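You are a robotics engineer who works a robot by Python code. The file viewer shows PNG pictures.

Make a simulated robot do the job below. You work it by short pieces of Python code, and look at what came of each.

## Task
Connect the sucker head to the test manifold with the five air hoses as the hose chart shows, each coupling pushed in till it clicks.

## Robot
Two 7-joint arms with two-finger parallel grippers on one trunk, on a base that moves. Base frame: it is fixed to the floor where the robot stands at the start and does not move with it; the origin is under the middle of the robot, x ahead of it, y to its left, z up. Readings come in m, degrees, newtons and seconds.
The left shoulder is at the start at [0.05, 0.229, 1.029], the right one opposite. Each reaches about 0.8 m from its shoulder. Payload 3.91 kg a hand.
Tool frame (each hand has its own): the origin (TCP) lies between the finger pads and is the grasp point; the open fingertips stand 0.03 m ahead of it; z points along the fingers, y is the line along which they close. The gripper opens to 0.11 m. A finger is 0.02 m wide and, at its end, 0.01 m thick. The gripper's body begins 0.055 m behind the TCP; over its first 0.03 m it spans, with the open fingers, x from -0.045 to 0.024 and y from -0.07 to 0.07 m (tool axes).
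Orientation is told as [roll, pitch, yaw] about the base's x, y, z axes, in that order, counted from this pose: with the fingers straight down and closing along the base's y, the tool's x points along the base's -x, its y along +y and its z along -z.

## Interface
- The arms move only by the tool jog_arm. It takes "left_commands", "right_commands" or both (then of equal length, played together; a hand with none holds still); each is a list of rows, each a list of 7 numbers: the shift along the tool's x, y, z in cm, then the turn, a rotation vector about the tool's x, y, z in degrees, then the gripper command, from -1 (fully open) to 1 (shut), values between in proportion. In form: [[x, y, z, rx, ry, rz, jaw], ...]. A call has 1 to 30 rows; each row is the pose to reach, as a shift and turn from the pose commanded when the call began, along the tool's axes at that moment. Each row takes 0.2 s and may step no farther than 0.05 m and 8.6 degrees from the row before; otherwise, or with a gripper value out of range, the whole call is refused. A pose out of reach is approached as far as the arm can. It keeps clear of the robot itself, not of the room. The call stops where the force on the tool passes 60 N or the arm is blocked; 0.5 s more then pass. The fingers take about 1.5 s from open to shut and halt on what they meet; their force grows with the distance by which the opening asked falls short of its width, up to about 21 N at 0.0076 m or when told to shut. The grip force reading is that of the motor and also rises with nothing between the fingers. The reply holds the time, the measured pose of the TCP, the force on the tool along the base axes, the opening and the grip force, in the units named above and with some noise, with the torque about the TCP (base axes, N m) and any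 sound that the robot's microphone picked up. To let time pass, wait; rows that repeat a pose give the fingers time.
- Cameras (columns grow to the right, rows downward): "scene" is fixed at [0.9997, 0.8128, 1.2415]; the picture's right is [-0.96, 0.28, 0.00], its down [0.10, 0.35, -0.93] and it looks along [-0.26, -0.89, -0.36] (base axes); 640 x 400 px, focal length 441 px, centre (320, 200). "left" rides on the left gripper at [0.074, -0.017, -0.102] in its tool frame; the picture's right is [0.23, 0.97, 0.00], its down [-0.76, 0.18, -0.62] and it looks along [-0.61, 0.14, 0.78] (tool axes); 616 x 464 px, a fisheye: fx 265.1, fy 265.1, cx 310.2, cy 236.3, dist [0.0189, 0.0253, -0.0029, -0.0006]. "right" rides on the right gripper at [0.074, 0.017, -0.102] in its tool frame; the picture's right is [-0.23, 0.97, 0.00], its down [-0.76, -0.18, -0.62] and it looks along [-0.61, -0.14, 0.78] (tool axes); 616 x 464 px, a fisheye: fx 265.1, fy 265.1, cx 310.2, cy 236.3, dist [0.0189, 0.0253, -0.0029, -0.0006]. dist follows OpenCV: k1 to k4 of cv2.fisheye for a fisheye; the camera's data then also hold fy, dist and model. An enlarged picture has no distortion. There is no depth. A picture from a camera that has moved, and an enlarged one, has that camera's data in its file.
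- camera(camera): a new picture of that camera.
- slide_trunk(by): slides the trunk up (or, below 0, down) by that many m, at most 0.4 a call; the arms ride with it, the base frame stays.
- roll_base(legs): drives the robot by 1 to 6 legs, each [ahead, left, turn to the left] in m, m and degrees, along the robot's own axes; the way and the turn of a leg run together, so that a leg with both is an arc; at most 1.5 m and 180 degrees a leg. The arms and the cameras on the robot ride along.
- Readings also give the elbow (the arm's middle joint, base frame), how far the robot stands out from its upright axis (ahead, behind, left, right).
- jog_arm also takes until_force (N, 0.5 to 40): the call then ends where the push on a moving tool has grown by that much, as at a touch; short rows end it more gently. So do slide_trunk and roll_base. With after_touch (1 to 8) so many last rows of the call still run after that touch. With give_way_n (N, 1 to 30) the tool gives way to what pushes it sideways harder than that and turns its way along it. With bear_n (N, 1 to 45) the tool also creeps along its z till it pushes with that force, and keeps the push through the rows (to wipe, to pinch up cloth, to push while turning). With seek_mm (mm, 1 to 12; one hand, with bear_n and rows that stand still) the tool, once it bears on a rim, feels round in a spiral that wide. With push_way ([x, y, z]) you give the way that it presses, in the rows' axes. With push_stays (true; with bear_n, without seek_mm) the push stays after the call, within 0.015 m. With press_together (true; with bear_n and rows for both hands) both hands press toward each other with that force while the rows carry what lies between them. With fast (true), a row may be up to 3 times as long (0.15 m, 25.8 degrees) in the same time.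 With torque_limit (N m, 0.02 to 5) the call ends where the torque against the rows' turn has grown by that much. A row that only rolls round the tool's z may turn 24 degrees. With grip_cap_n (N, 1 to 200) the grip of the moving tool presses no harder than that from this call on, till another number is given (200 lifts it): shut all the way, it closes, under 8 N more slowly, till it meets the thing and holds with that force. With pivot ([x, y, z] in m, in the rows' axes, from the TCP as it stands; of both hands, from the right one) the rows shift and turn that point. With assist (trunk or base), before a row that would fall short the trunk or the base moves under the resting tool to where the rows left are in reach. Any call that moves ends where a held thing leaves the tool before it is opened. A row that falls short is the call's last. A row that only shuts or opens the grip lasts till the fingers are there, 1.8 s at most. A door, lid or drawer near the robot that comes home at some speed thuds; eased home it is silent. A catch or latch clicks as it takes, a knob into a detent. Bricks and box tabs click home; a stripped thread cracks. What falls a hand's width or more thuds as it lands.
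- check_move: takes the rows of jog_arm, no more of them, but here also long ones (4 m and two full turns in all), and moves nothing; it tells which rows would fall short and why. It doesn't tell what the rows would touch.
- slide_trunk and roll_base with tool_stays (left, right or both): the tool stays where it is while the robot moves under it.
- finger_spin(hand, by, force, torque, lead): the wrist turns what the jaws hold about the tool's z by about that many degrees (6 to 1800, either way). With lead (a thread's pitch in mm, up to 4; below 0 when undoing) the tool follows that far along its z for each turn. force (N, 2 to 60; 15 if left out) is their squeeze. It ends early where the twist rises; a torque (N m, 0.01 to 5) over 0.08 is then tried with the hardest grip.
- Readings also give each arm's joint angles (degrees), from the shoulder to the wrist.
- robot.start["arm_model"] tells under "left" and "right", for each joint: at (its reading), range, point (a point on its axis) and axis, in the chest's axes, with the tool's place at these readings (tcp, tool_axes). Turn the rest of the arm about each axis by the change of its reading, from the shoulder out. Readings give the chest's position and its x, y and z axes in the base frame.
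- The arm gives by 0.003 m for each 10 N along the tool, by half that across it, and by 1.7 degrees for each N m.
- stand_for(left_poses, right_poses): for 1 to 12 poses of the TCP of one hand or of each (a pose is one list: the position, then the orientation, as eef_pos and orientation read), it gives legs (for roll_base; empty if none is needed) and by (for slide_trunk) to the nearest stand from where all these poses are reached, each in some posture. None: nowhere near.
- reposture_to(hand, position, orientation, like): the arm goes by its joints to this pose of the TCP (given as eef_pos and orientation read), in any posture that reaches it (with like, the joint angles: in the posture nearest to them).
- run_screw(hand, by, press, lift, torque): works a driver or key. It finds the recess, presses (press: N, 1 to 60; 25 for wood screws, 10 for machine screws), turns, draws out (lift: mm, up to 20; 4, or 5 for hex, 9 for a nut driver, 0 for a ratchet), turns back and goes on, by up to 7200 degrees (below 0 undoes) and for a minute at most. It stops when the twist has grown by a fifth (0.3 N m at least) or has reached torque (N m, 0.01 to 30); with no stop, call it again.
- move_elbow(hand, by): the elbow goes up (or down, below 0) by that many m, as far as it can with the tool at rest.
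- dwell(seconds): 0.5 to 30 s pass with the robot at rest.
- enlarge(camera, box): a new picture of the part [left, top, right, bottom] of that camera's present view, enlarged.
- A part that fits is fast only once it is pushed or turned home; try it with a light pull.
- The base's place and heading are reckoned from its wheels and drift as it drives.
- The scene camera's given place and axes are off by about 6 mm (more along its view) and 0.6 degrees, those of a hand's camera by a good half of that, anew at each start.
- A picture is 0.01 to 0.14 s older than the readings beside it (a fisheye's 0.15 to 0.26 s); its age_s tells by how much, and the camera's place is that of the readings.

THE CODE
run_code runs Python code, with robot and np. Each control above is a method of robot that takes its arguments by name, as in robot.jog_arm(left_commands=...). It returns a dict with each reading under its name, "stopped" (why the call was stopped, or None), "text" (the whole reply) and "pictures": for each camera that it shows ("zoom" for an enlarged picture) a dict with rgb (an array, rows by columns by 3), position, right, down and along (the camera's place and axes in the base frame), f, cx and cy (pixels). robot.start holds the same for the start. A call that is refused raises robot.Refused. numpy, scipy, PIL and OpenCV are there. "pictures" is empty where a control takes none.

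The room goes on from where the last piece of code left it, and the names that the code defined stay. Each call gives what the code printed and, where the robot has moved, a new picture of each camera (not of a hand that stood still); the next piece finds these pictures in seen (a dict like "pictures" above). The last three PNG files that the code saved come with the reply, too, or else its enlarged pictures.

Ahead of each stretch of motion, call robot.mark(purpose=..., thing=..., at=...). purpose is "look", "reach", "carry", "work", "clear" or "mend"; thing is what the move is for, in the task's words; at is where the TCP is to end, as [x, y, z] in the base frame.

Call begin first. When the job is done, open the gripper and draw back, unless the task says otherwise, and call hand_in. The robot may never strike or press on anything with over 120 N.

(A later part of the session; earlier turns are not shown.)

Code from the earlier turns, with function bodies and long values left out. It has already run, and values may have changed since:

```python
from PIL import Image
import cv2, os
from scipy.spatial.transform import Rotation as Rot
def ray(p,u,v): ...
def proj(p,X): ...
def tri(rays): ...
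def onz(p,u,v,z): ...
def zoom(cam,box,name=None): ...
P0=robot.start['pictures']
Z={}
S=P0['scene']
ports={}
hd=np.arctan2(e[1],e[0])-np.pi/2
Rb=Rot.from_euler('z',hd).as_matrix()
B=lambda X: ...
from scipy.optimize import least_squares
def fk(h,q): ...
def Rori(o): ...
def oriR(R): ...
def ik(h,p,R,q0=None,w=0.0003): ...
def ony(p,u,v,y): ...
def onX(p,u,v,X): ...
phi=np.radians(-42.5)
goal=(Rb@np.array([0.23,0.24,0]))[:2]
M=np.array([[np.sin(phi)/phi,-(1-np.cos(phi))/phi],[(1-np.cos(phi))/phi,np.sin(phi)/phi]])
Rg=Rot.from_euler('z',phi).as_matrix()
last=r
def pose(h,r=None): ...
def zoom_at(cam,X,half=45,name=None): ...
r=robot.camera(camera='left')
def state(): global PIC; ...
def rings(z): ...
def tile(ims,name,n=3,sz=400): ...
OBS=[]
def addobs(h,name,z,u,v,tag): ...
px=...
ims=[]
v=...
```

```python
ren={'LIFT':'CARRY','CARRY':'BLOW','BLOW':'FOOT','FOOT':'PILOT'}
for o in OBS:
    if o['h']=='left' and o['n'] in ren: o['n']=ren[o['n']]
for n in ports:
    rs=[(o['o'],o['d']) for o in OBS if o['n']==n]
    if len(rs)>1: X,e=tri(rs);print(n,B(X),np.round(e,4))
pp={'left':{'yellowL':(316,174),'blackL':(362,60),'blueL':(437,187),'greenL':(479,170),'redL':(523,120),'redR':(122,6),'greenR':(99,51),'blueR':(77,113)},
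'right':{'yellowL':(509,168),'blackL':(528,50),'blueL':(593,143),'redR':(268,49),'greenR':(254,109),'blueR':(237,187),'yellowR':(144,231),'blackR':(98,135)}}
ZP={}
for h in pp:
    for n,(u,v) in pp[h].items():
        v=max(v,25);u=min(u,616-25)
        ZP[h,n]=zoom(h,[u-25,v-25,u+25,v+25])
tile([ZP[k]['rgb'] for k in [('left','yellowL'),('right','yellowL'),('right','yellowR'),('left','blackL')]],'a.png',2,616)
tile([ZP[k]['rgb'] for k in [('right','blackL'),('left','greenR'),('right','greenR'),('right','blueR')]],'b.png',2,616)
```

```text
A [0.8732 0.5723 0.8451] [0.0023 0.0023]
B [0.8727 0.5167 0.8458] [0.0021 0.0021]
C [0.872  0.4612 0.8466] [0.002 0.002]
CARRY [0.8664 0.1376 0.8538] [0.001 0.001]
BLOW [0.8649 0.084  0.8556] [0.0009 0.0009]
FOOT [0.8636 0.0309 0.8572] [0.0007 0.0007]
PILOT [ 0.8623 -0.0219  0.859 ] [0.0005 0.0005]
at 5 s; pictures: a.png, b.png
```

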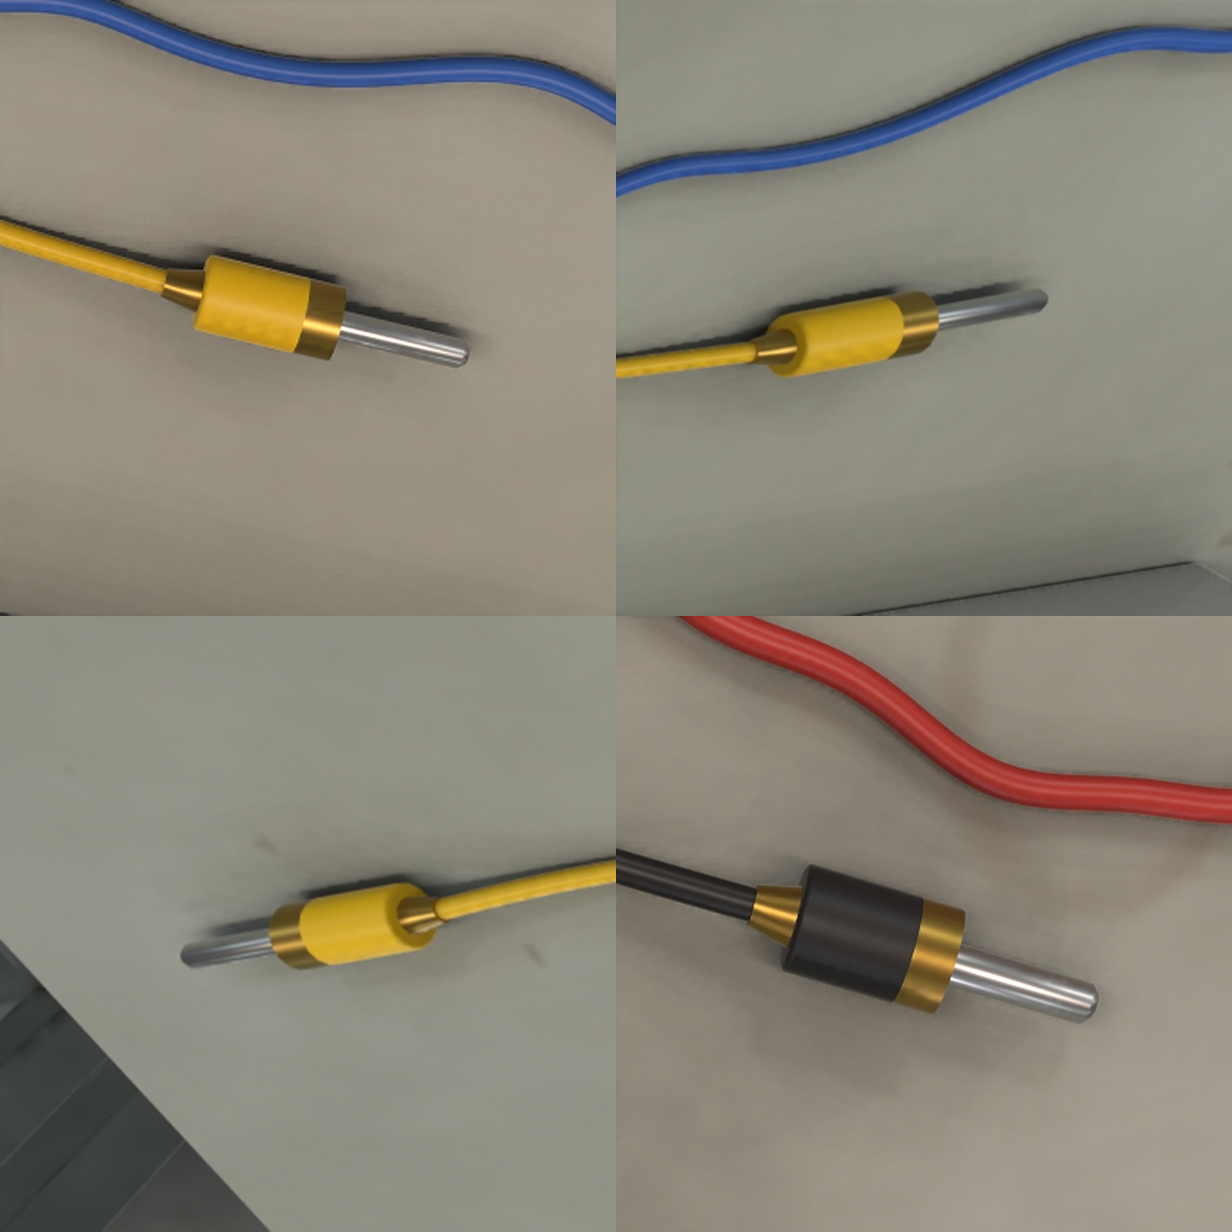

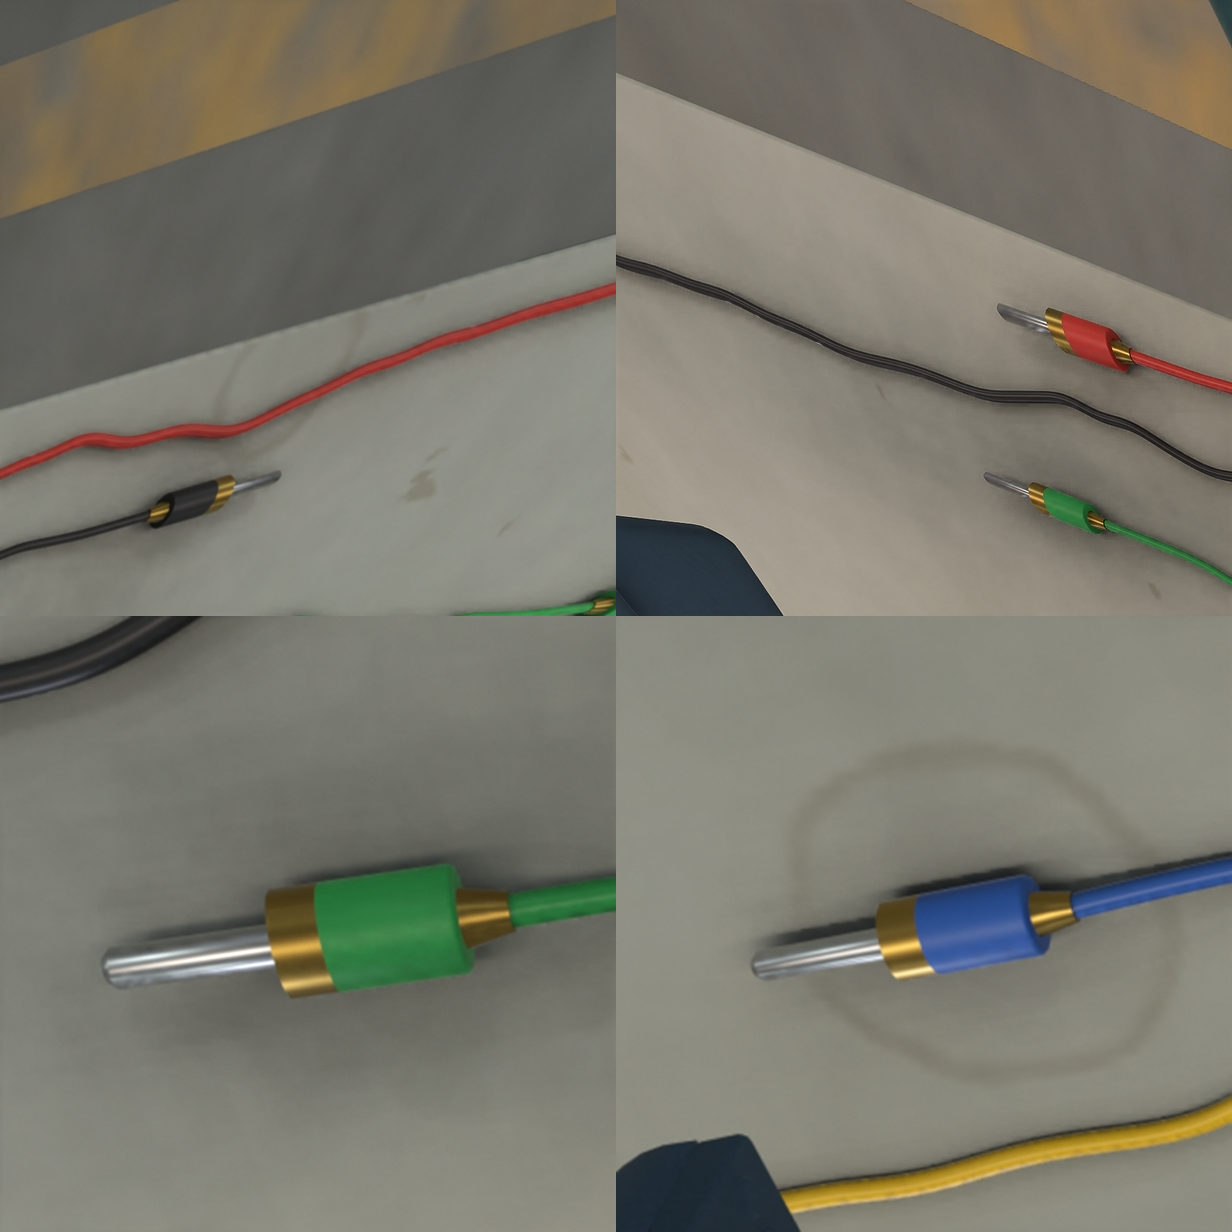

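```python
for h in ('left','right'):
    for r,p in ((robot.start,P0[h]),(last,PIC[h])):
        P,R=pose(h,r);print(h,R.T@(p['position']-P),R.T@p['right'],R.T@p['along'])
pk={('left','yellowL'):((469,355),(164,282)),('right','yellowL'):((1047-616,297),(754-616,350)),('right','yellowR'):((182,956-616),(439,910-616)),
('left','blackL'):((1098-616,1005-616),(753-616,904-616)),('right','blackL'):((281,474),(150,517)),('left','greenR'):((985-616,476),(1105-616,525)),
('right','greenR'):((101,968-616),(511,910-616)),('right','blueR'):((752-616,965-616),(1075-616,906-616))}
for (h,n),(t,f) in pk.items():
    addobs(h,n+'_t',ZP[h,n],*t,'top');addobs(h,n+'_f',ZP[h,n],*f,'top')
PN=['A','B','C','D','E','LIFT','CARRY','BLOW','FOOT','PILOT']
CAL={'left':np.zeros(6),'right':np.zeros(6)}
EXTRA=[]
def BA(verbose=True):
    global PORT,PTS,ZPL,HD,POSEERR
    names=sorted({o['n'] for o in OBS if o['n'] not in PN})
    tags=sorted({(o['h'],o['tag']) for o in OBS})
    def unpack(x):
        cal={'left':x[0:6],'right':x[6:12]}
        cx,cy,a,zp,s,gap,zpl=x[12:19]
        e=np.array([-np.sin(a),np.cos(a),0]);c=np.array([cx,cy,zp])
        P={n:c+e*((gap/2+(2-i)*s) if i<5 else (-gap/2+(7-i)*s)) for i,n in enumerate(PN)}
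        for i,n in enumerate(names): P[n]=np.r_[x[19+2*i:21+2*i],zpl]
        k=19+2*len(names)
        pe={t:x[k+6*i:k+6*i+6] for i,t in enumerate(tags)}
        return cal,P,pe
    x0=np.r_[np.zeros(12),(Rb@[0.87,0.27,0])[:2],hd,0.85,0.055,0.385,0.818]
    for n in names:
        o=[o for o in OBS if o['n']==n][0];x0=np.r_[x0,(o['o']+o['d']*(0.818-o['o'][2])/o['d'][2])[:2]]
    x0=np.r_[x0,np.zeros(6*len(tags))]
    def res(x,raw=False):
        cal,P,pe=unpack(x);r=[]
        for o in OBS:
            c=cal[o['h']]+pe[o['h'],o['tag']];C=o['C']
            O=o['o']+C@c[:3];d=o['d']+np.cross(C@c[3:],o['d'])
            v=P[o['n']]-O;L=np.linalg.norm(v)
            e=np.cross(v,d)
            r.append(e if raw else e/(0.0004*L+(0.00005 if o['n'] in PN else 0.0003)))
        if raw: return r
        for h in cal: r+= [cal[h][:3]/0.003,cal[h][3:]/np.radians(0.3)]
        for t in pe: r+=[pe[t][:3]/0.0004,pe[t][3:]/np.radians(0.05)]
        for f in EXTRA: r.append(np.atleast_1d(f(cal,P,x)))
        return np.concatenate(r)
    s=least_squares(res,x0,x_scale=0.001)
    cal,P,POSEERR=unpack(s.x);CAL.update(cal);PORT={n:P[n] for n in PN};PTS=P;ZPL=s.x[18];HD=s.x[14]
    sd=np.sqrt(np.diag(np.linalg.inv(s.jac.T@s.jac)))
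    if verbose:
        print('cost',round(2*s.cost,1),'n',2*len(OBS))
        for i,h in enumerate(cal): print(h,(cal[h][:3]*1000).round(1),np.degrees(cal[h][3:]).round(2),'sd',(sd[6*i:6*i+3]*1000).round(1),np.degrees(sd[6*i+3:6*i+6]).round(2))
        print('c',s.x[12:14],'hd',np.degrees(HD).round(2),'zp,s,gap,zpl',s.x[15:19],'sd',sd[12:19])
        print('max res mm',max(np.linalg.norm(e) for e in res(s.x,True))*1000)
BA()
for n in PTS: print(n,B(PTS[n]))
for n in ['yellowL','yellowR','blackL','greenR','blueR']: print(n,np.linalg.norm(PTS[n+'_t']-PTS[n+'_f']))
```

```text
left [ 0.0727 -0.0174 -0.0996] [ 0.2278  0.9737 -0.0011] [-0.6054  0.1426  0.7831]
left [ 0.074  -0.0162 -0.1008] [ 0.2261  0.9741 -0.0004] [-0.608   0.1415  0.7813]
right [ 0.0738  0.017  -0.1009] [-0.225   0.9743 -0.0003] [-0.607  -0.1399  0.7823]
right [ 0.0737  0.0177 -0.1012] [-0.227   0.9739  0.0005] [-0.6077 -0.1421  0.7813]
cost 11.7 n 66
left [-0.9  1.2  2.9] [-0.14  0.31  0.17] sd [2.9 2.4 2.2] [0.2  0.16 0.17]
right [-0.4 -1.2 -3. ] [ 0.09  0.11 -0.02] sd [3.  2.3 2.2] [0.19 0.15 0.17]
c [ 0.8319 -0.3774] hd -41.95 zp,s,gap,zpl [0.847  0.0551 0.3806 0.8099] sd [0.0044 0.0042 0.0037 0.0066 0.0009 0.0058 0.007 ]
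max res mm 0.663971706407328
A [0.872  0.5744 0.847 ]
B [0.8719 0.5193 0.847 ]
C [0.8718 0.4642 0.847 ]
D [0.8717 0.4091 0.847 ]
E [0.8716 0.354  0.847 ]
LIFT [0.8713 0.1938 0.847 ]
CARRY [0.8712 0.1387 0.847 ]
BLOW [0.8711 0.0836 0.847 ]
FOOT [0.871  0.0285 0.847 ]
PILOT [ 0.8709 -0.0266  0.847 ]
blackL_f [0.5554 0.4759 0.8099]
blackL_t [0.5518 0.5435 0.8099]
blueR_f [ 0.7319 -0.0032  0.8099]
blueR_t [ 0.7315 -0.0712  0.8099]
greenR_f [0.6078 0.0694 0.8099]
greenR_t [0.6025 0.0017 0.8099]
yellowL_f [0.7768 0.4589 0.8099]
yellowL_t [0.7765 0.527  0.8099]
yellowR_f [ 0.7809 -0.2582  0.8099]
yellowR_t [ 0.7811 -0.3262  0.8099]
yellowL 0.06806309626438166
yellowR 0.06795822360376895
blackL 0.06764227288708574
greenR 0.06785008135133143
blueR 0.0680134524486769
at 5 s; pictures: none, as the robot has not moved
```

```python
z=Z['s_head']
ft=onX(z,232,219,0.8835);fb=onX(z,237,369,0.8835);print('front top',ft,'bottom',fb)
bk=B(onz(z,129,201,ft[2]));print('back top',bk)
xm=(bk[0]+ft[0])/2
for u,v in [(223,115),(280,94),(331,74),(380,54)]: print('cup',onX(z,u,v,xm))
z=Z['s_man']
ft=onX(z,194,217,0.8835);fb=onX(z,217,377,0.8835);print('front top',ft,'bottom',fb)
bk=B(onz(z,93,194,ft[2]));print(bk,'cap',onX(z,190,160,(bk[0]+ft[0])/2))
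ZF={}
for h,s,(u,v) in [('left',-1,(195,180)),('left',1,(412,222)),('right',-1,(210,228)),('right',1,(420,188))]:
    z=zoom(h,[u-35,v-35,u+35,v+35]);ZF[h,s]=z
ims=[]
for (h,s),z in ZF.items():
    P,R=pose(h);P=PIC[h]['position']-R@np.array([0.074,-0.017 if h=='left' else 0.017,-0.102])
    im=z['rgb'].copy()
    pts=proj(z,[P+R@np.array(a) for a in [(0.01,s*.055,0),(0.01,s*.055,.03),(-0.01,s*.055,.03),(-0.01,s*.055,0),(0.01,s*.055,0),(0.01,s*.065,0),(0.01,s*.065,.03),(0.01,s*.055,.03)]])
    cv2.polylines(im,[pts.round().astype(np.int32)],False,(255,0,0),1);ims.append(im)
tile(ims,'a.png',2,616)
```

```text
front top [0.8835 0.2034 0.8949] bottom [0.8835 0.2052 0.8079]
back top [0.9566 0.1957 0.8949]
cup [0.92   0.1506 0.9386]
cup [0.92   0.0873 0.9381]
cup [0.92   0.0262 0.9384]
cup [ 0.92   -0.0369  0.9393]
front top [0.8835 0.5953 0.8957] bottom [0.8835 0.5938 0.8077]
[0.9533 0.5921 0.8957] cap [0.9184 0.5583 0.9085]
at 5 s; pictures: a.png
```

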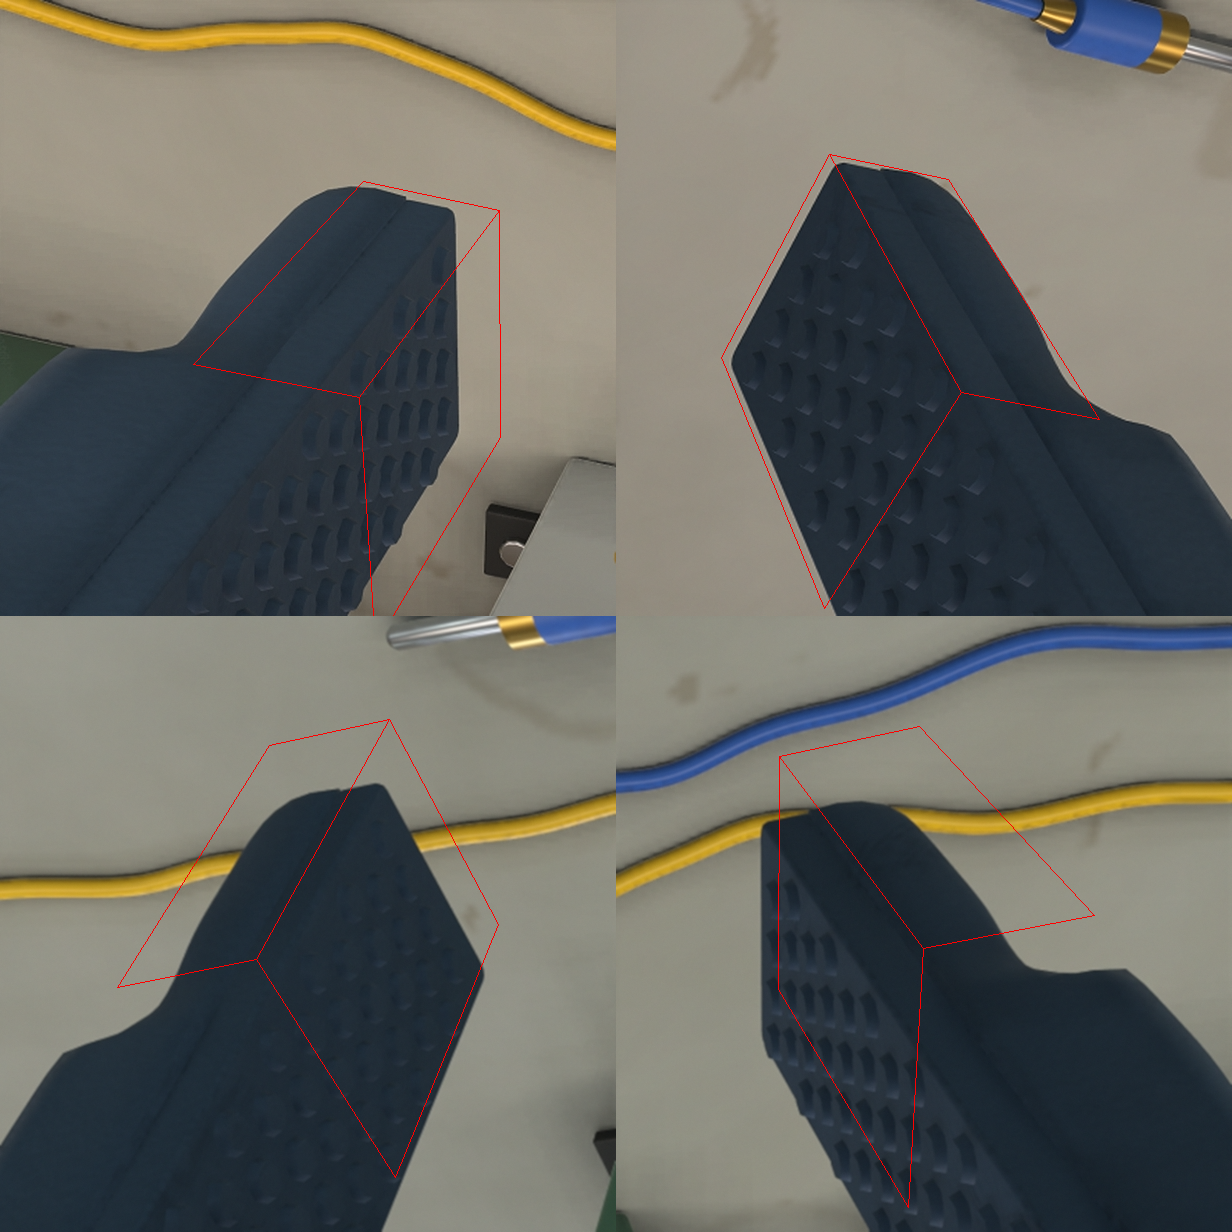

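```python
CT={}
for h in ('left','right'):
    Cs=[]
    for r,p in ((robot.start,P0[h]),(last,PIC[h])):
        P,R=pose(h,r);Cs.append(R.T@np.array([p['right'],p['down'],p['along']]).T)
    CT[h]=(np.array([0.074,-0.017 if h=='left' else 0.017,-0.1015]),Rot.from_matrix(Cs).mean().as_matrix())
FC={('left',-1):((455,209),(459,436)),('left',1):((222,162),(114,364)),('right',-1):((383,167),(485,358)),('right',1):((146,206),(146,426))}
def camdir(z,u,v):
    d=np.array([(u-z['cx'])/z['f'],(v-z['cy'])/z['f'],1]);return d/np.linalg.norm(d)
FOBS=[(h,np.array([x,s*0.055,0.03]),camdir(ZF[h,s],*uv)) for (h,s),uvs in FC.items() for x,uv in zip((0.01,-0.01),uvs)]
def fing(cal,P,x):
    r=[]
    for h,X,d in FOBS:
        o,C=CT[h];c=cal[h]
        v=C.T@(X-o)-c[:3]
        r.append(np.cross(v,d+np.cross(c[3:],d))/0.0004)
    return np.concatenate(r)
EXTRA[:]=[fing]
BA();print((fing(CAL,0,0)*0.4).round(2))
for n in PTS: print(n,B(PTS[n]))

from scipy.spatial.transform import Slerp
from scipy.interpolate import PchipInterpolator
TH=12.;GZ=0.0245
CMD={h:pose(h) for h in ('left','right')};JAW={'left':-1.,'right':-1.}
jaw=lambda w:1-2*w/0.11
def tcp_for(g,yaw,th=None):
    R=Rori([0,-(TH if th is None else th),yaw]);return np.array(g)-R[:,2]*GZ,R
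def to_rows(h,seq):
    P0_,R0=CMD[h]
    return [[float(a) for a in np.r_[R0.T@(P-P0_)*100,np.degrees(Rot.from_matrix(R0.T@R).as_rotvec()),np.clip(j,-1,1)]] for P,R,j in seq]
def curve(h,wps):
    # wps: list of (P,R,jaw); smooth path through them, parameter by effort
    W=[(CMD[h][0],CMD[h][1],JAW[h])]+list(wps)
    V=np.array([np.r_[B(P),oriR(R),j] for P,R,j in W]);V[:,3:6]=np.degrees(np.unwrap(np.radians(V[:,3:6]),axis=0))
    d=np.maximum(np.hypot(np.linalg.norm(np.diff(V[:,:3],axis=0),axis=1)/0.05,np.linalg.norm(np.diff(V[:,3:6],axis=0),axis=1)/8.6),1e-3)
    s=np.r_[0,np.cumsum(d)];s/=s[-1]
    f=PchipInterpolator(s,V)
    def g(t):
        v=f(t);return Rb@v[:3],Rori(v[3:6]),float(v[6])
    return g
def plan(wp,vmax=0.04,wmax=7.5,nmin=3):
    cs={h:curve(h,w) for h,w in wp.items()}
    for n in range(nmin,200):
        t=np.arange(n+1)/n;t=t-0.75*np.sin(2*np.pi*t)/(2*np.pi)
        seq={h:[c(a) for a in np.clip(t,0,1)] for h,c in cs.items()}
        if all(np.linalg.norm(b[0]-a[0])<=vmax and np.degrees(Rot.from_matrix(a[1].T@b[1]).magnitude())<=wmax for s in seq.values() for a,b in zip(s,s[1:])): break
    return {h:s[1:] for h,s in seq.items()}
def check(seq):
    k=max(1,int(np.ceil(max(len(s) for s in seq.values())/30)))
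    r=robot.check_move(**{h+'_commands':to_rows(h,s[::-1][::k][::-1]) for h,s in seq.items()});print({h:len(s) for h,s in seq.items()},r['text']);return r
def show(r,hs=('left','right')):
    print('t',r['time_s'],'stopped',r['stopped'],[l for l in r['text'].split('\n') if not l.startswith(('time_s','left_','right_','trunk','robot x','stands','chest'))])
    for h in hs:
        P,R=pose(h,r)
        print(' ',h,'B',B(P),'err mm',(B(P-CMD[h][0])*1000).round(1),'ori',r[h+'_orientation'],'F',B(np.array(r[h+'_ft_force'])).round(1),'M',B(np.array(r[h+'_moment'])).round(2),'open',r[h+'_opening'],r[h+'_gripper_force'],'q',np.round(r[h+'_joint angles']).astype(int))
LOG=[]
def run(seq,quiet=False,**kw):
    global last
    n=max(len(s) for s in seq.values())
    for i in range(0,n,30):
        part={h:s[i:i+30] for h,s in seq.items()}
        r=robot.jog_arm(**{h+'_commands':to_rows(h,s) for h,s in part.items()},**kw);last=r;LOG.append({k:v for k,v in r.items() if k!='pictures'})
        for h,s in part.items(): CMD[h]=s[-1][:2];JAW[h]=s[-1][2]
        if not quiet: show(r,list(seq))
        if r['stopped']:
            for h in part: CMD[h]=pose(h,r)
            break
    return r
def grasp_of(t,f):
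    d=t-f;d[2]=0;d/=np.linalg.norm(d)
    return (t+f)/2-d*0.014,np.degrees(np.arctan2(d[1],d[0]))
G={'left':grasp_of(PTS['yellowL_t'],PTS['yellowL_f']),'right':grasp_of(PTS['yellowR_t'],PTS['yellowR_f'])}
print(G)
seq=plan({h:[(*tcp_for(g+[0,0,0.05],y),jaw(0.042))] for h,(g,y) in G.items()})
r=check(seq)
```

```text
cost 19.9 n 66
left [ 0.1 -0.9  4.9] [-0.14  0.3   0.18] sd [0.4 0.5 0.5] [0.18 0.11 0.1 ]
right [ 0.5 -3.7 -1.3] [0.09 0.1  0.  ] sd [0.4 0.5 0.5] [0.18 0.11 0.1 ]
c [ 0.8318 -0.376 ] hd -41.97 zp,s,gap,zpl [0.8446 0.055  0.3802 0.8076] sd [0.0013 0.0012 0.0021 0.0018 0.0002 0.0014 0.0018]
max res mm 0.6621390728323079
[-0.27 -0.07 -0.13  0.33 -0.08  0.12 -0.3  -0.09  0.1   0.21  0.22 -0.06 -0.41  0.18 -0.13  0.25 -0.3   0.07 -0.19  0.07  0.09  0.31  0.05 -0.11]
A [0.8711 0.575  0.8446]
B [0.871  0.5199 0.8446]
C [0.8709 0.4649 0.8446]
D [0.8707 0.4099 0.8446]
E [0.8706 0.3549 0.8446]
LIFT [0.8703 0.1948 0.8446]
CARRY [0.8702 0.1397 0.8446]
BLOW [0.8701 0.0847 0.8446]
FOOT [0.8699 0.0297 0.8446]
PILOT [ 0.8698 -0.0253  0.8446]
blackL_f [0.5548 0.4767 0.8076]
blackL_t [0.5512 0.5442 0.8076]
blueR_f [ 0.7309 -0.0019  0.8076]
blueR_t [ 0.7305 -0.0699  0.8076]
greenR_f [0.6071 0.0706 0.8076]
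greenR_t [0.6017 0.003  0.8076]
yellowL_f [0.7759 0.4597 0.8076]
yellowL_t [0.7756 0.5277 0.8076]
yellowR_f [ 0.7798 -0.2567  0.8076]
yellowR_t [ 0.78   -0.3245  0.8076]
{'left': (array([ 0.8979, -0.1603,  0.8076]), np.float64(48.40318717963609)), 'right': (array([ 0.3964, -0.7263,  0.8076]), np.float64(-131.7286268307761))}
{'left': 22, 'right': 22} every row is in reach
at 5 s; pictures: scene
```

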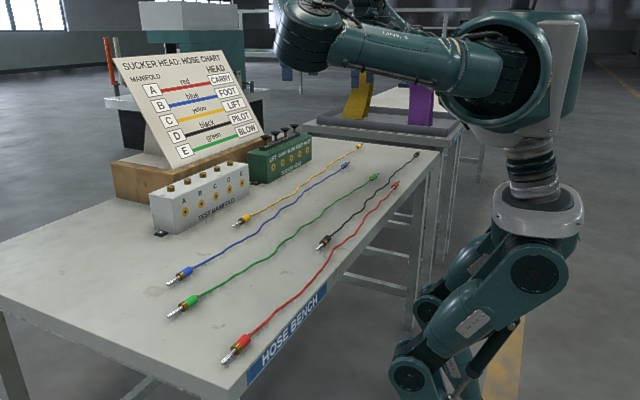

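```python
fl=lambda a:[float(x) for x in a]
robot.mark(purpose='reach',thing='yellow air hose couplings',at=fl(tcp_for(*G['left'])[0]))
r=run(seq)
state()
ZH={h:zoom_at(h,G[h][0],60) for h in G}
tile([ZH[h]['rgb'] for h in ZH],'a.png',2,616)
```

```text
t 9.5 stopped None ["left joints allow a turn about the tool's z of: [300.0, -40.0]", "right joints allow a turn about the tool's z of: [260.0, -80.0]"]
  left B [0.7766 0.4749 0.8815] err mm [ 0.7  0.3 -0. ] ori [-0.1, -12.2, 48.1] F [-0.4 -0.2  0.2] M [-0.03 -0.01 -0.02] open 0.0426 0.1 q [ 84  28 -99  72  80 -85 134]
  right B [ 0.7807 -0.2696  0.8808] err mm [ 0.9  1.9 -0.7] ori [0.0, -12.0, -131.8] F [-0.5 -0.5  0. ] M [-0.03  0.01 -0.02] open 0.0437 0.1 q [  78   53  -89   51 -103   79  -88]
at 9 s; pictures: scene, right, left, a.png
```

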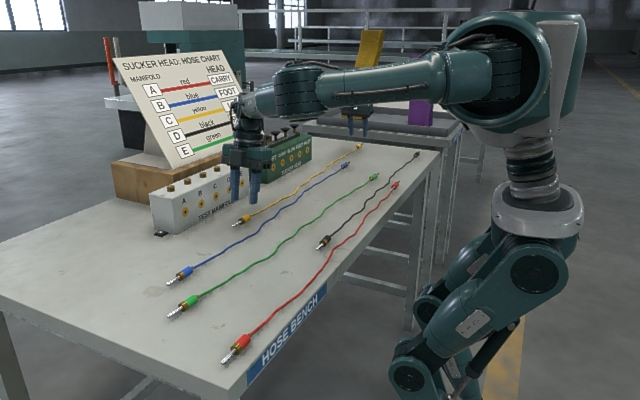

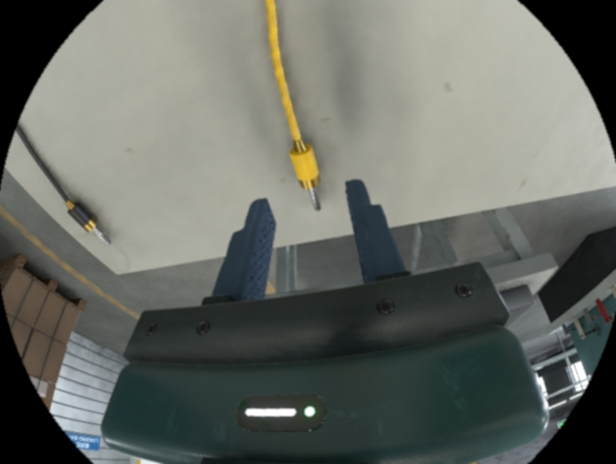

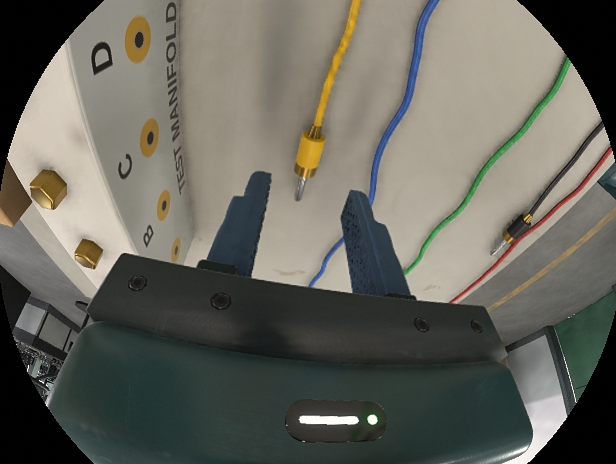

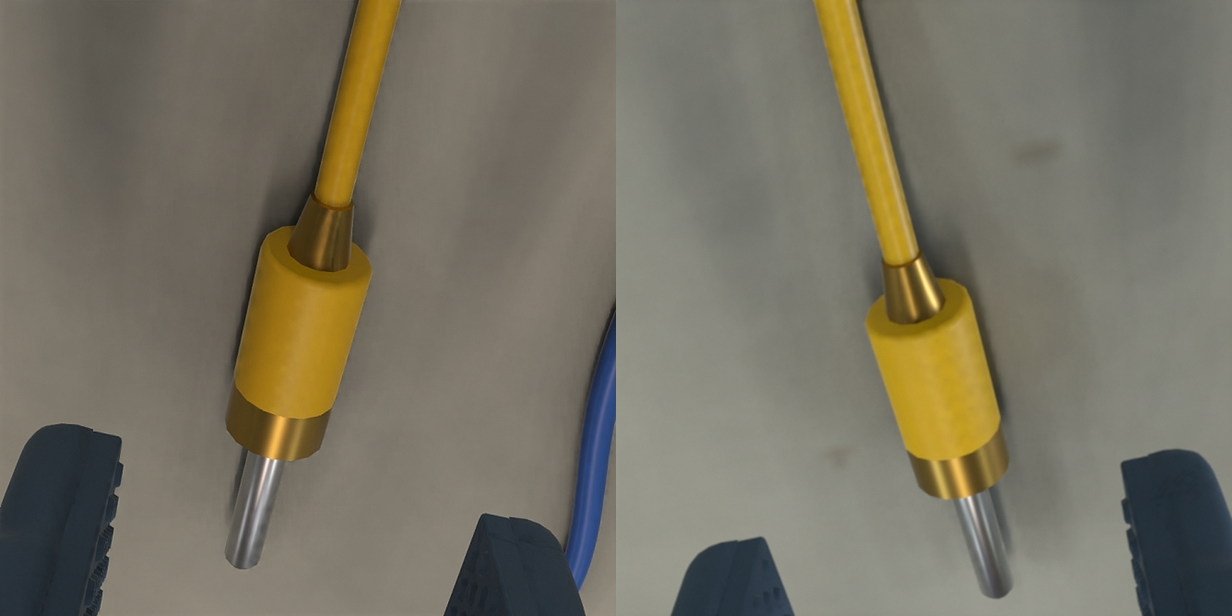

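```python
def corr(h,z):
    C=np.array([z['right'],z['down'],z['along']]).T;c=CAL[h]
    C2=C@Rot.from_rotvec(c[3:]).as_matrix()
    w=dict(z);w['position']=z['position']+C@c[:3];w['right'],w['down'],w['along']=C2.T;return w
def faceax(): return np.array([np.cos(HD),np.sin(HD),0]),np.array([-np.sin(HD),np.cos(HD),0])
def ring_fit(h,n,z=None,R0=0.0105):
    # rectify the face round the port, fit the orange ring's outer edge
    X=PORT[n];nx,ey=faceax()
    if z is None:
        pc=corr(h,PIC[h]);cc=[X+0.016*(np.cos(a)*ey+np.sin(a)*np.array([0,0,1])) for a in np.linspace(0,6.28,12)]
        if (np.array(cc)-pc['position']).dot(pc['along']).min()<0.02: return None
        uv=proj(pc,cc);lo=uv.min(0)-4;hi=uv.max(0)+4
        if lo.min()<0 or hi[0]>616 or hi[1]>464: return None
        c=(lo+hi)/2;hw=np.maximum((hi-lo)/2,20)
        z=zoom(h,[*np.maximum(c-hw,0),*np.minimum(c+hw,[616,464])])
    zc=corr(h,z);N=300;sc=0.00015
    a=(np.arange(N)-N/2)*sc;Y,Zz=np.meshgrid(-a,-a)
    W=X+Y[...,None]*ey+Zz[...,None]*np.array([0,0,1.])
    uv=proj(zc,W.reshape(-1,3)).reshape(N,N,2).astype(np.float32)-0.5
    im=cv2.remap(z['rgb'],uv[...,0],uv[...,1],cv2.INTER_LINEAR)
    f=cv2.GaussianBlur(im,(5,5),0).astype(float);s=(f[...,0]-f[...,2])/(f.sum(2)+20)
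    th=np.linspace(0,2*np.pi,120,endpoint=False);rr=np.arange(35,125,0.5)
    U=(N/2+np.outer(np.cos(th),rr)).astype(np.float32);V=(N/2+np.outer(np.sin(th),rr)).astype(np.float32)
    pr=cv2.remap(s.astype(np.float32),U,V,cv2.INTER_LINEAR)
    g=pr[:,:-8]-pr[:,8:];i=g.argmax(1);ok=g.max(1)>0.05
    pts=np.stack([U[np.arange(120),i+4],V[np.arange(120),i+4]],1)[ok]
    if len(pts)<30: return None
    best=None;rs=np.random.RandomState(0)
    def circ(p):
        A=np.c_[2*p,np.ones(len(p))];c=np.linalg.lstsq(A,(p**2).sum(1),rcond=None)[0];return c[:2],np.sqrt(max(c[2]+c[:2]@c[:2],0))
    pts=pts.astype(float)
    for _ in range(200):
        c,rad=circ(pts[rs.choice(len(pts),3,replace=False)])
        if abs(rad*sc-R0)>0.002: continue
        inl=np.abs(np.linalg.norm(pts-c,axis=1)-rad)<1.5
        if best is None or inl.sum()>best.sum(): best=inl
    if best is None or best.sum()<45: return None
    c,rad=circ(pts[best])
    Xc=X-(c[0]-N/2)*sc*ey-(c[1]-N/2)*sc*np.array([0,0,1.])
    cv2.circle(im,tuple((c*16).astype(int)),int(rad*16),(255,0,0),1,cv2.LINE_AA,4);cv2.putText(im,h[0]+' '+n,(5,20),0,0.6,(255,255,255),1)
    return dict(X=Xc,z=z,uv=proj(zc,Xc)[0],rad=rad*sc,n=int(best.sum()),im=im)
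def obs_ports(tag,hs=('left','right'),names=None,maxd=0.45,nmin=80):
    ims=[]
    for h in hs:
        for n in names or PN:
            if np.linalg.norm(PORT[n]-PIC[h]['position'])>maxd: continue
            f=ring_fit(h,n)
            if f is None: continue
            print(h,n,'off mm',(B(f['X']-PORT[n])*1000).round(1),'rad',round(f['rad']*1000,2),f['n'])
            if f['n']>=nmin: addobs(h,n,f['z'],*f['uv'],tag);ims.append(f['im'])
    return ims
ims=obs_ports('h1')
if ims: tile(ims,'a.png',4,300)
addobs('left','yellowL_f',ZH['left'],335,199,'h1');addobs('left','yellowL_t',ZH['left'],242,562,'h1')
addobs('right','yellowR_f',ZH['right'],287,257,'h1');addobs('right','yellowR_t',ZH['right'],380,591,'h1')
BA()
for n in PTS: print(n,B(PTS[n]))
```

```text
left A off mm [ 0.   0.1 -1.3] rad 11.01 120
left B off mm [ 0.   0.3 -1.4] rad 11.02 120
left C off mm [ 0.   0.4 -1.6] rad 11.04 120
left D off mm [ 0.   0.5 -1.7] rad 11.05 120
cost 23.3 n 82
left [-0.1 -0.8  4.7] [-0.08  0.37  0.17] sd [0.3 0.3 0.4] [0.08 0.07 0.07]
right [ 0.6 -3.6 -1.3] [ 0.16  0.08 -0.04] sd [0.3 0.4 0.4] [0.1  0.08 0.06]
c [ 0.8323 -0.3764] hd -41.93 zp,s,gap,zpl [0.8428 0.0552 0.3815 0.8057] sd [0.0004 0.0004 0.0011 0.0007 0.0001 0.0005 0.0007]
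max res mm 0.8322228784978897
A [0.8716 0.5761 0.8428]
B [0.8715 0.5209 0.8428]
C [0.8714 0.4656 0.8428]
D [0.8713 0.4104 0.8428]
E [0.8712 0.3552 0.8428]
LIFT [0.871  0.1946 0.8428]
CARRY [0.8709 0.1394 0.8428]
BLOW [0.8708 0.0842 0.8428]
FOOT [0.8708 0.0289 0.8428]
PILOT [ 0.8707 -0.0263  0.8428]
blackL_f [0.5542 0.4774 0.8057]
blackL_t [0.5505 0.5451 0.8057]
blueR_f [ 0.7312 -0.0029  0.8057]
blueR_t [ 0.7308 -0.0711  0.8057]
greenR_f [0.6069 0.0698 0.8057]
greenR_t [0.6015 0.002  0.8057]
yellowL_f [0.7761 0.4602 0.8057]
yellowL_t [0.7757 0.5284 0.8057]
yellowR_f [ 0.7806 -0.2591  0.8057]
yellowR_t [ 0.7805 -0.3269  0.8057]
at 9 s; pictures: a.png
```

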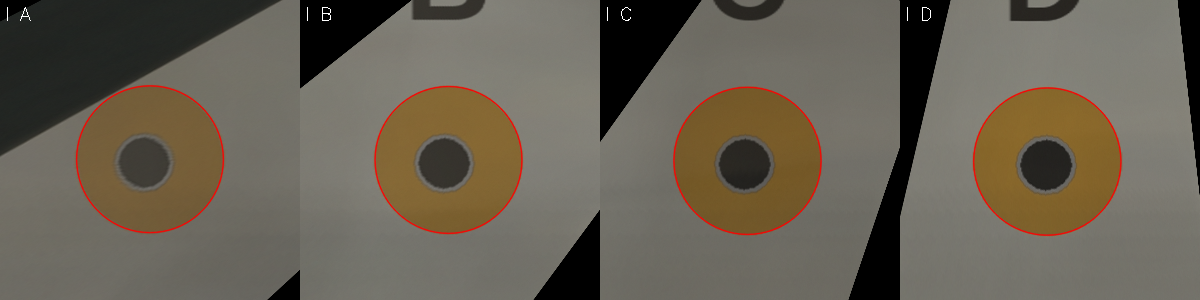

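```python
zc=corr('left',ZH['left']);Xr=PTS['yellowL_f']+(PTS['yellowL_t']-PTS['yellowL_f'])*9/68
def axdist(zc,uv,a,b):
    o,d=ray(zc,*uv);n=np.cross(d,b-a);n/=np.linalg.norm(n);return (o-a)@n
print('sleeve r',[axdist(zc,uv,PTS['yellowL_f'],PTS['yellowL_t']) for uv in [(248,310),(353,340)]],'nipple r',[axdist(zc,uv,PTS['yellowL_f'],PTS['yellowL_t']) for uv in [(227,545),(262,552)]])
G={'left':grasp_of(PTS['yellowL_t'],PTS['yellowL_f']),'right':grasp_of(PTS['yellowR_t'],PTS['yellowR_f'])}
robot.mark(purpose='reach',thing='yellow air hose couplings',at=fl(tcp_for(*G['left'])[0]))
r=run(plan({h:[(*tcp_for(g,y),jaw(0.034))] for h,(g,y) in G.items()},vmax=0.016))
def grip(hs,j=1.0,**kw): return run({h:[(*CMD[h],j)] for h in hs},**kw)
if all(r[h+'_ft_force'][2]<2.5 for h in G):
    r=grip(G)
state()
ZG={h:zoom_at(h,G[h][0]+0.012*np.array([np.cos(np.radians(G[h][1])),np.sin(np.radians(G[h][1])),0]),62) for h in G}
tile([ZG[h]['rgb'] for h in ZG],'a.png',2,616)
```

```text
sleeve r [np.float64(0.008203060747499788), np.float64(-0.00778019026867628)] nipple r [np.float64(0.003235829832971227), np.float64(-0.0030128134939450524)]
t 11.2 stopped None ["left joints allow a turn about the tool's z of: [300.0, -40.0]", "right joints allow a turn about the tool's z of: [260.0, -80.0]"]
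  left B [0.7774 0.476  0.8311] err mm [1.4 0.8 1.4] ori [-0.2, -12.0, 48.5] F [-0.7 -0.2  4.3] M [-0.03  0.11 -0.03] open 0.0353 0.2 q [  78   26 -100   67   77  -81  133]
  right B [ 0.7807 -0.2718  0.8321] err mm [0.1 2.1 2.4] ori [0.1, -12.0, -131.9] F [-0.6 -0.2  4.3] M [-0.02 -0.03  0.  ] open 0.0348 0.2 q [  72   50  -89   45 -102   73  -90]
at 11 s; pictures: scene, right, left, a.png
```

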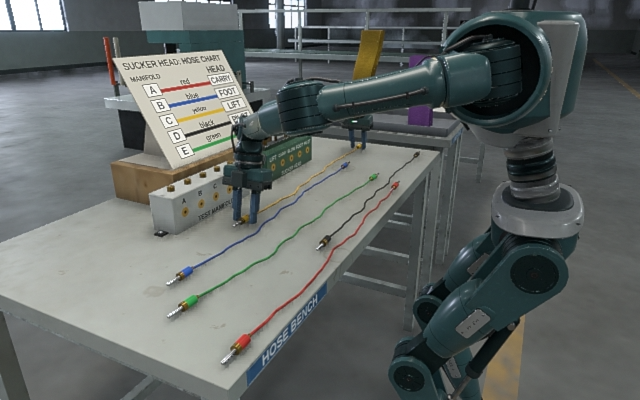

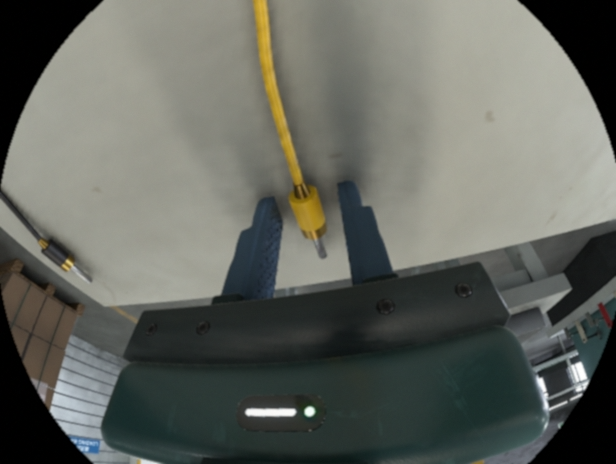

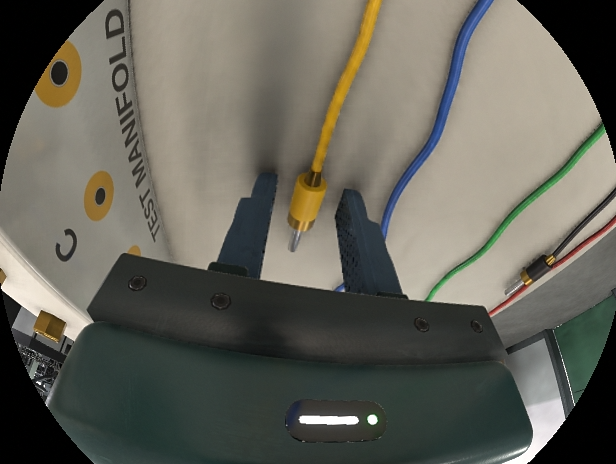

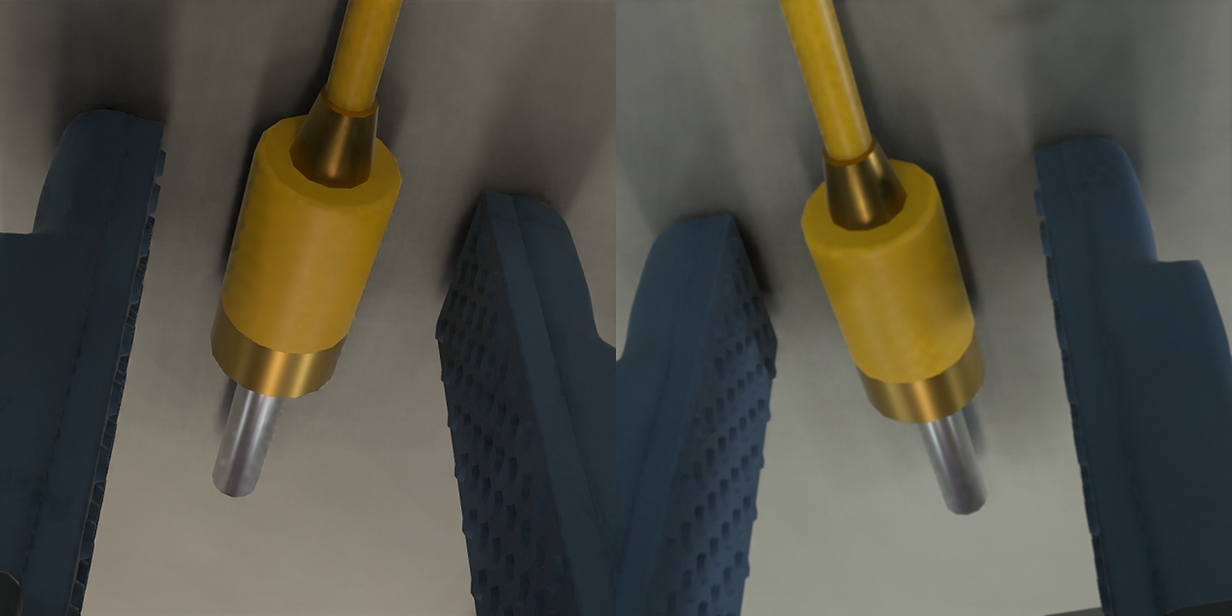

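```python
ims=obs_ports('g1')
addobs('left','yellowL_f',ZG['left'],351,99,'g1');addobs('left','yellowL_t',ZG['left'],233,486,'g1')
addobs('right','yellowR_f',ZG['right'],232,148,'g1');addobs('right','yellowR_t',ZG['right'],350,503,'g1')
EXTRA[:]=[fing,lambda cal,P,x:np.array([(x[16]-0.055)/0.00003,(x[17]-0.38)/0.0003])]
BA()
for n in ['C','LIFT','yellowL_t','yellowL_f','yellowR_t','yellowR_f']: print(n,B(PTS[n]))
for h in G:
    P,R=pose(h);print(h,R.T@(PIC[h]['position']-P))
r=run({h:[(CMD[h][0]+[0,0,0.0025],CMD[h][1],jaw(0.028)),(CMD[h][0]+[0,0,0.0025],CMD[h][1],1.0)] for h in G})
state()
def inhand(h,half=62):
    P,R=pose(h);return zoom_at(h,P+R@np.array([-0.012,0,0.027]),half)
ZG={h:inhand(h) for h in G}
tile([ZG[h]['rgb'] for h in ZG],'a.png',2,616)
```

```text
left C off mm [-0.  -2.   1.3] rad 10.77 120
left D off mm [-0.  -0.5  1.3] rad 10.8 120
cost 57.9 n 94
left [ 0.2 -0.7  4.8] [-0.12  0.3   0.2 ] sd [0.3 0.3 0.4] [0.07 0.07 0.07]
right [ 0.7 -3.7 -0.9] [0.15 0.05 0.02] sd [0.3 0.4 0.4] [0.1  0.07 0.06]
c [ 0.8322 -0.3763] hd -42.03 zp,s,gap,zpl [0.8434 0.055  0.3805 0.8058] sd [0.0003 0.0003 0.001  0.0004 0.     0.0002 0.0005]
max res mm 0.8965440964198685
C [0.8715 0.4651 0.8434]
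LIFT [0.8707 0.1946 0.8434]
yellowL_t [0.7766 0.5283 0.8058]
yellowL_f [0.7768 0.4602 0.8058]
yellowR_t [ 0.7803 -0.326   0.8058]
yellowR_f [ 0.7804 -0.2583  0.8058]
left [ 0.0741 -0.0178 -0.101 ]
right [ 0.0749  0.0181 -0.101 ]
t 12.0 stopped None ["left joints allow a turn about the tool's z of: [300.0, -40.0]", "right joints allow a turn about the tool's z of: [260.0, -80.0]"]
  left B [0.777  0.4756 0.8311] err mm [ 1.   0.4 -1.1] ori [0.0, -12.0, 48.5] F [-0.3  0.4  0.8] M [ 0.01 -0.02  0.02] open 0.015 21.3 q [ 78  26 -99  67  77 -81 133]
  right B [ 0.7806 -0.2724  0.8321] err mm [-0.   1.5 -0.1] ori [0.1, -12.0, -131.9] F [-0.2  0.8 -0.1] M [ 0.04 -0.    0.01] open 0.0151 20.3 q [  72   50  -89   45 -102   73  -90]
at 12 s; pictures: scene, right, left, a.png
```

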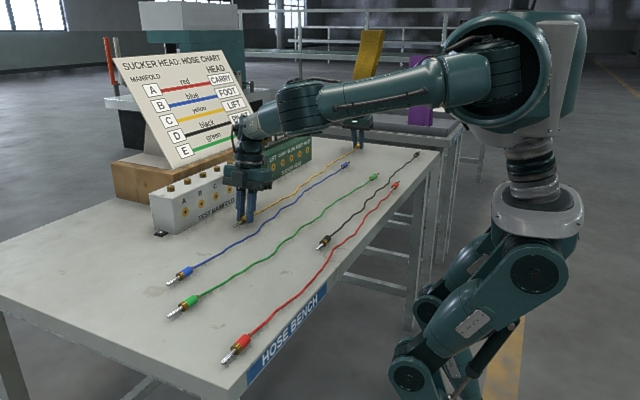

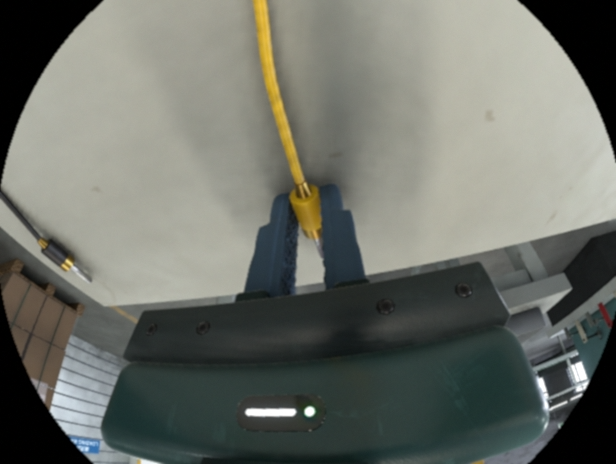

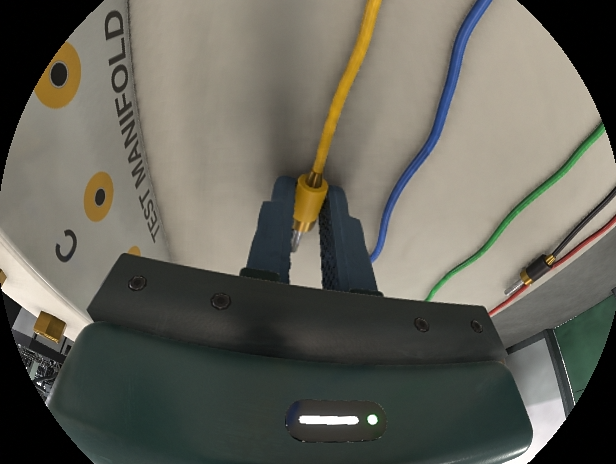

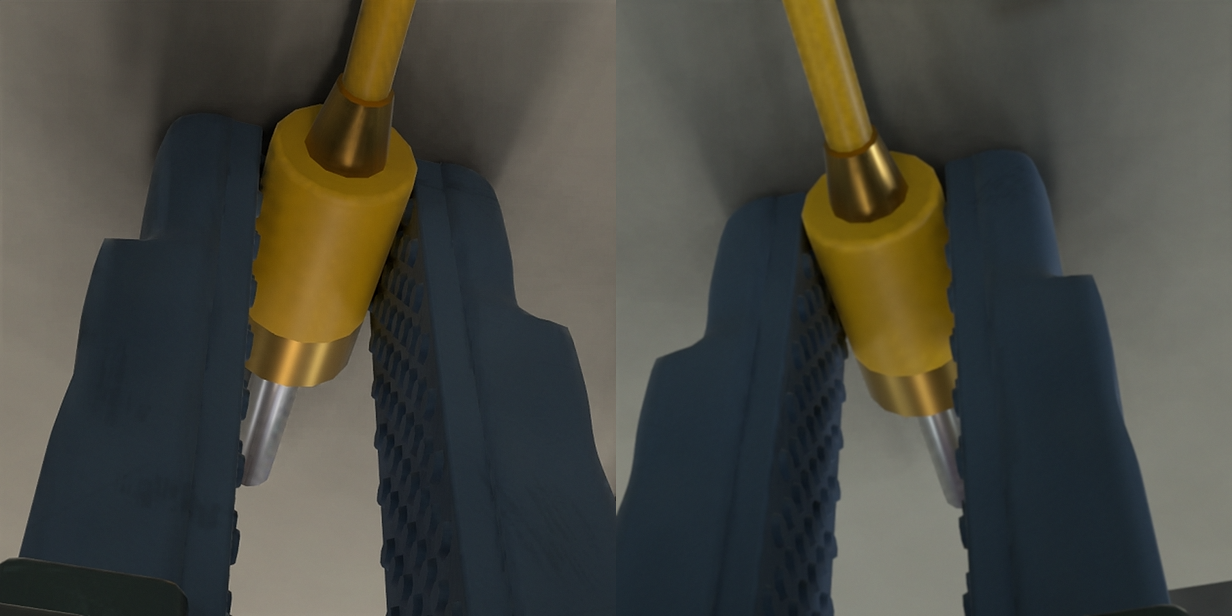

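```python
print([robot.camera(camera='left')['pictures']['left']['position'] for _ in range(3)])
CMD['left']=(CMD['left'][0]+Rb@[0.001,0.0005,-0.0005],CMD['left'][1])
CMD['right']=(CMD['right'][0]+Rb@[0.0003,0.0018,-0.0002],CMD['right'][1])
ZPICK={h:CMD[h][0][2] for h in G};print(ZPICK)
ZG0=dict(ZG)
GZ=0.0266;ZA=0.8058
hdg=np.degrees(hd)
def W(x,y,dz,yaw,j=1.0): return (*tcp_for(Rb@np.array([x,y,ZA+dz]),yaw+hdg),j)
seq=plan({'left':[W(0.776,0.478,0.025,82),W(0.775,0.47,0.06,45)],'right':[W(0.78,-0.268,0.03,-88),W(0.765,-0.03,0.13,-45)]},vmax=0.035)
check(seq)
robot.mark(purpose='carry',thing='yellow air hose couplings to manifold C and head LIFT',at=fl(W(0.815,0.195,0.037,0)[0]))
r=run(seq)
```

```text
[array([ 0.8473, -0.2457,  0.9146]), array([ 0.8473, -0.2457,  0.9146]), array([ 0.8473, -0.2457,  0.9146])]
{'left': np.float64(0.8317091264626194), 'right': np.float64(0.8320091264626195)}
{'left': 14, 'right': 14} every row is in reach
t 15.3 stopped None ["left joints allow a turn about the tool's z of: [270.0, -80.0]", "right joints allow a turn about the tool's z of: [270.0, -80.0]"]
  left B [0.772  0.4656 0.8922] err mm [ 0.9 -0.5  0.4] ori [0.0, -12.0, 3.1] F [-0.3  0.3 -0.6] M [-0.01  0.    0.03] open 0.0149 21.2 q [  86   34 -101   83   76  -78   96]
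  right B [ 0.7623 -0.0282  0.9615] err mm [ 1.2 -2.1 -0.3] ori [-0.1, -11.8, -86.9] F [-0.  -0.4 -0.4] M [-0.01  0.01  0.02] open 0.015 21.0 q [  86   50  -88   92 -104   89  -90]
at 15 s; pictures: scene, right, left
```

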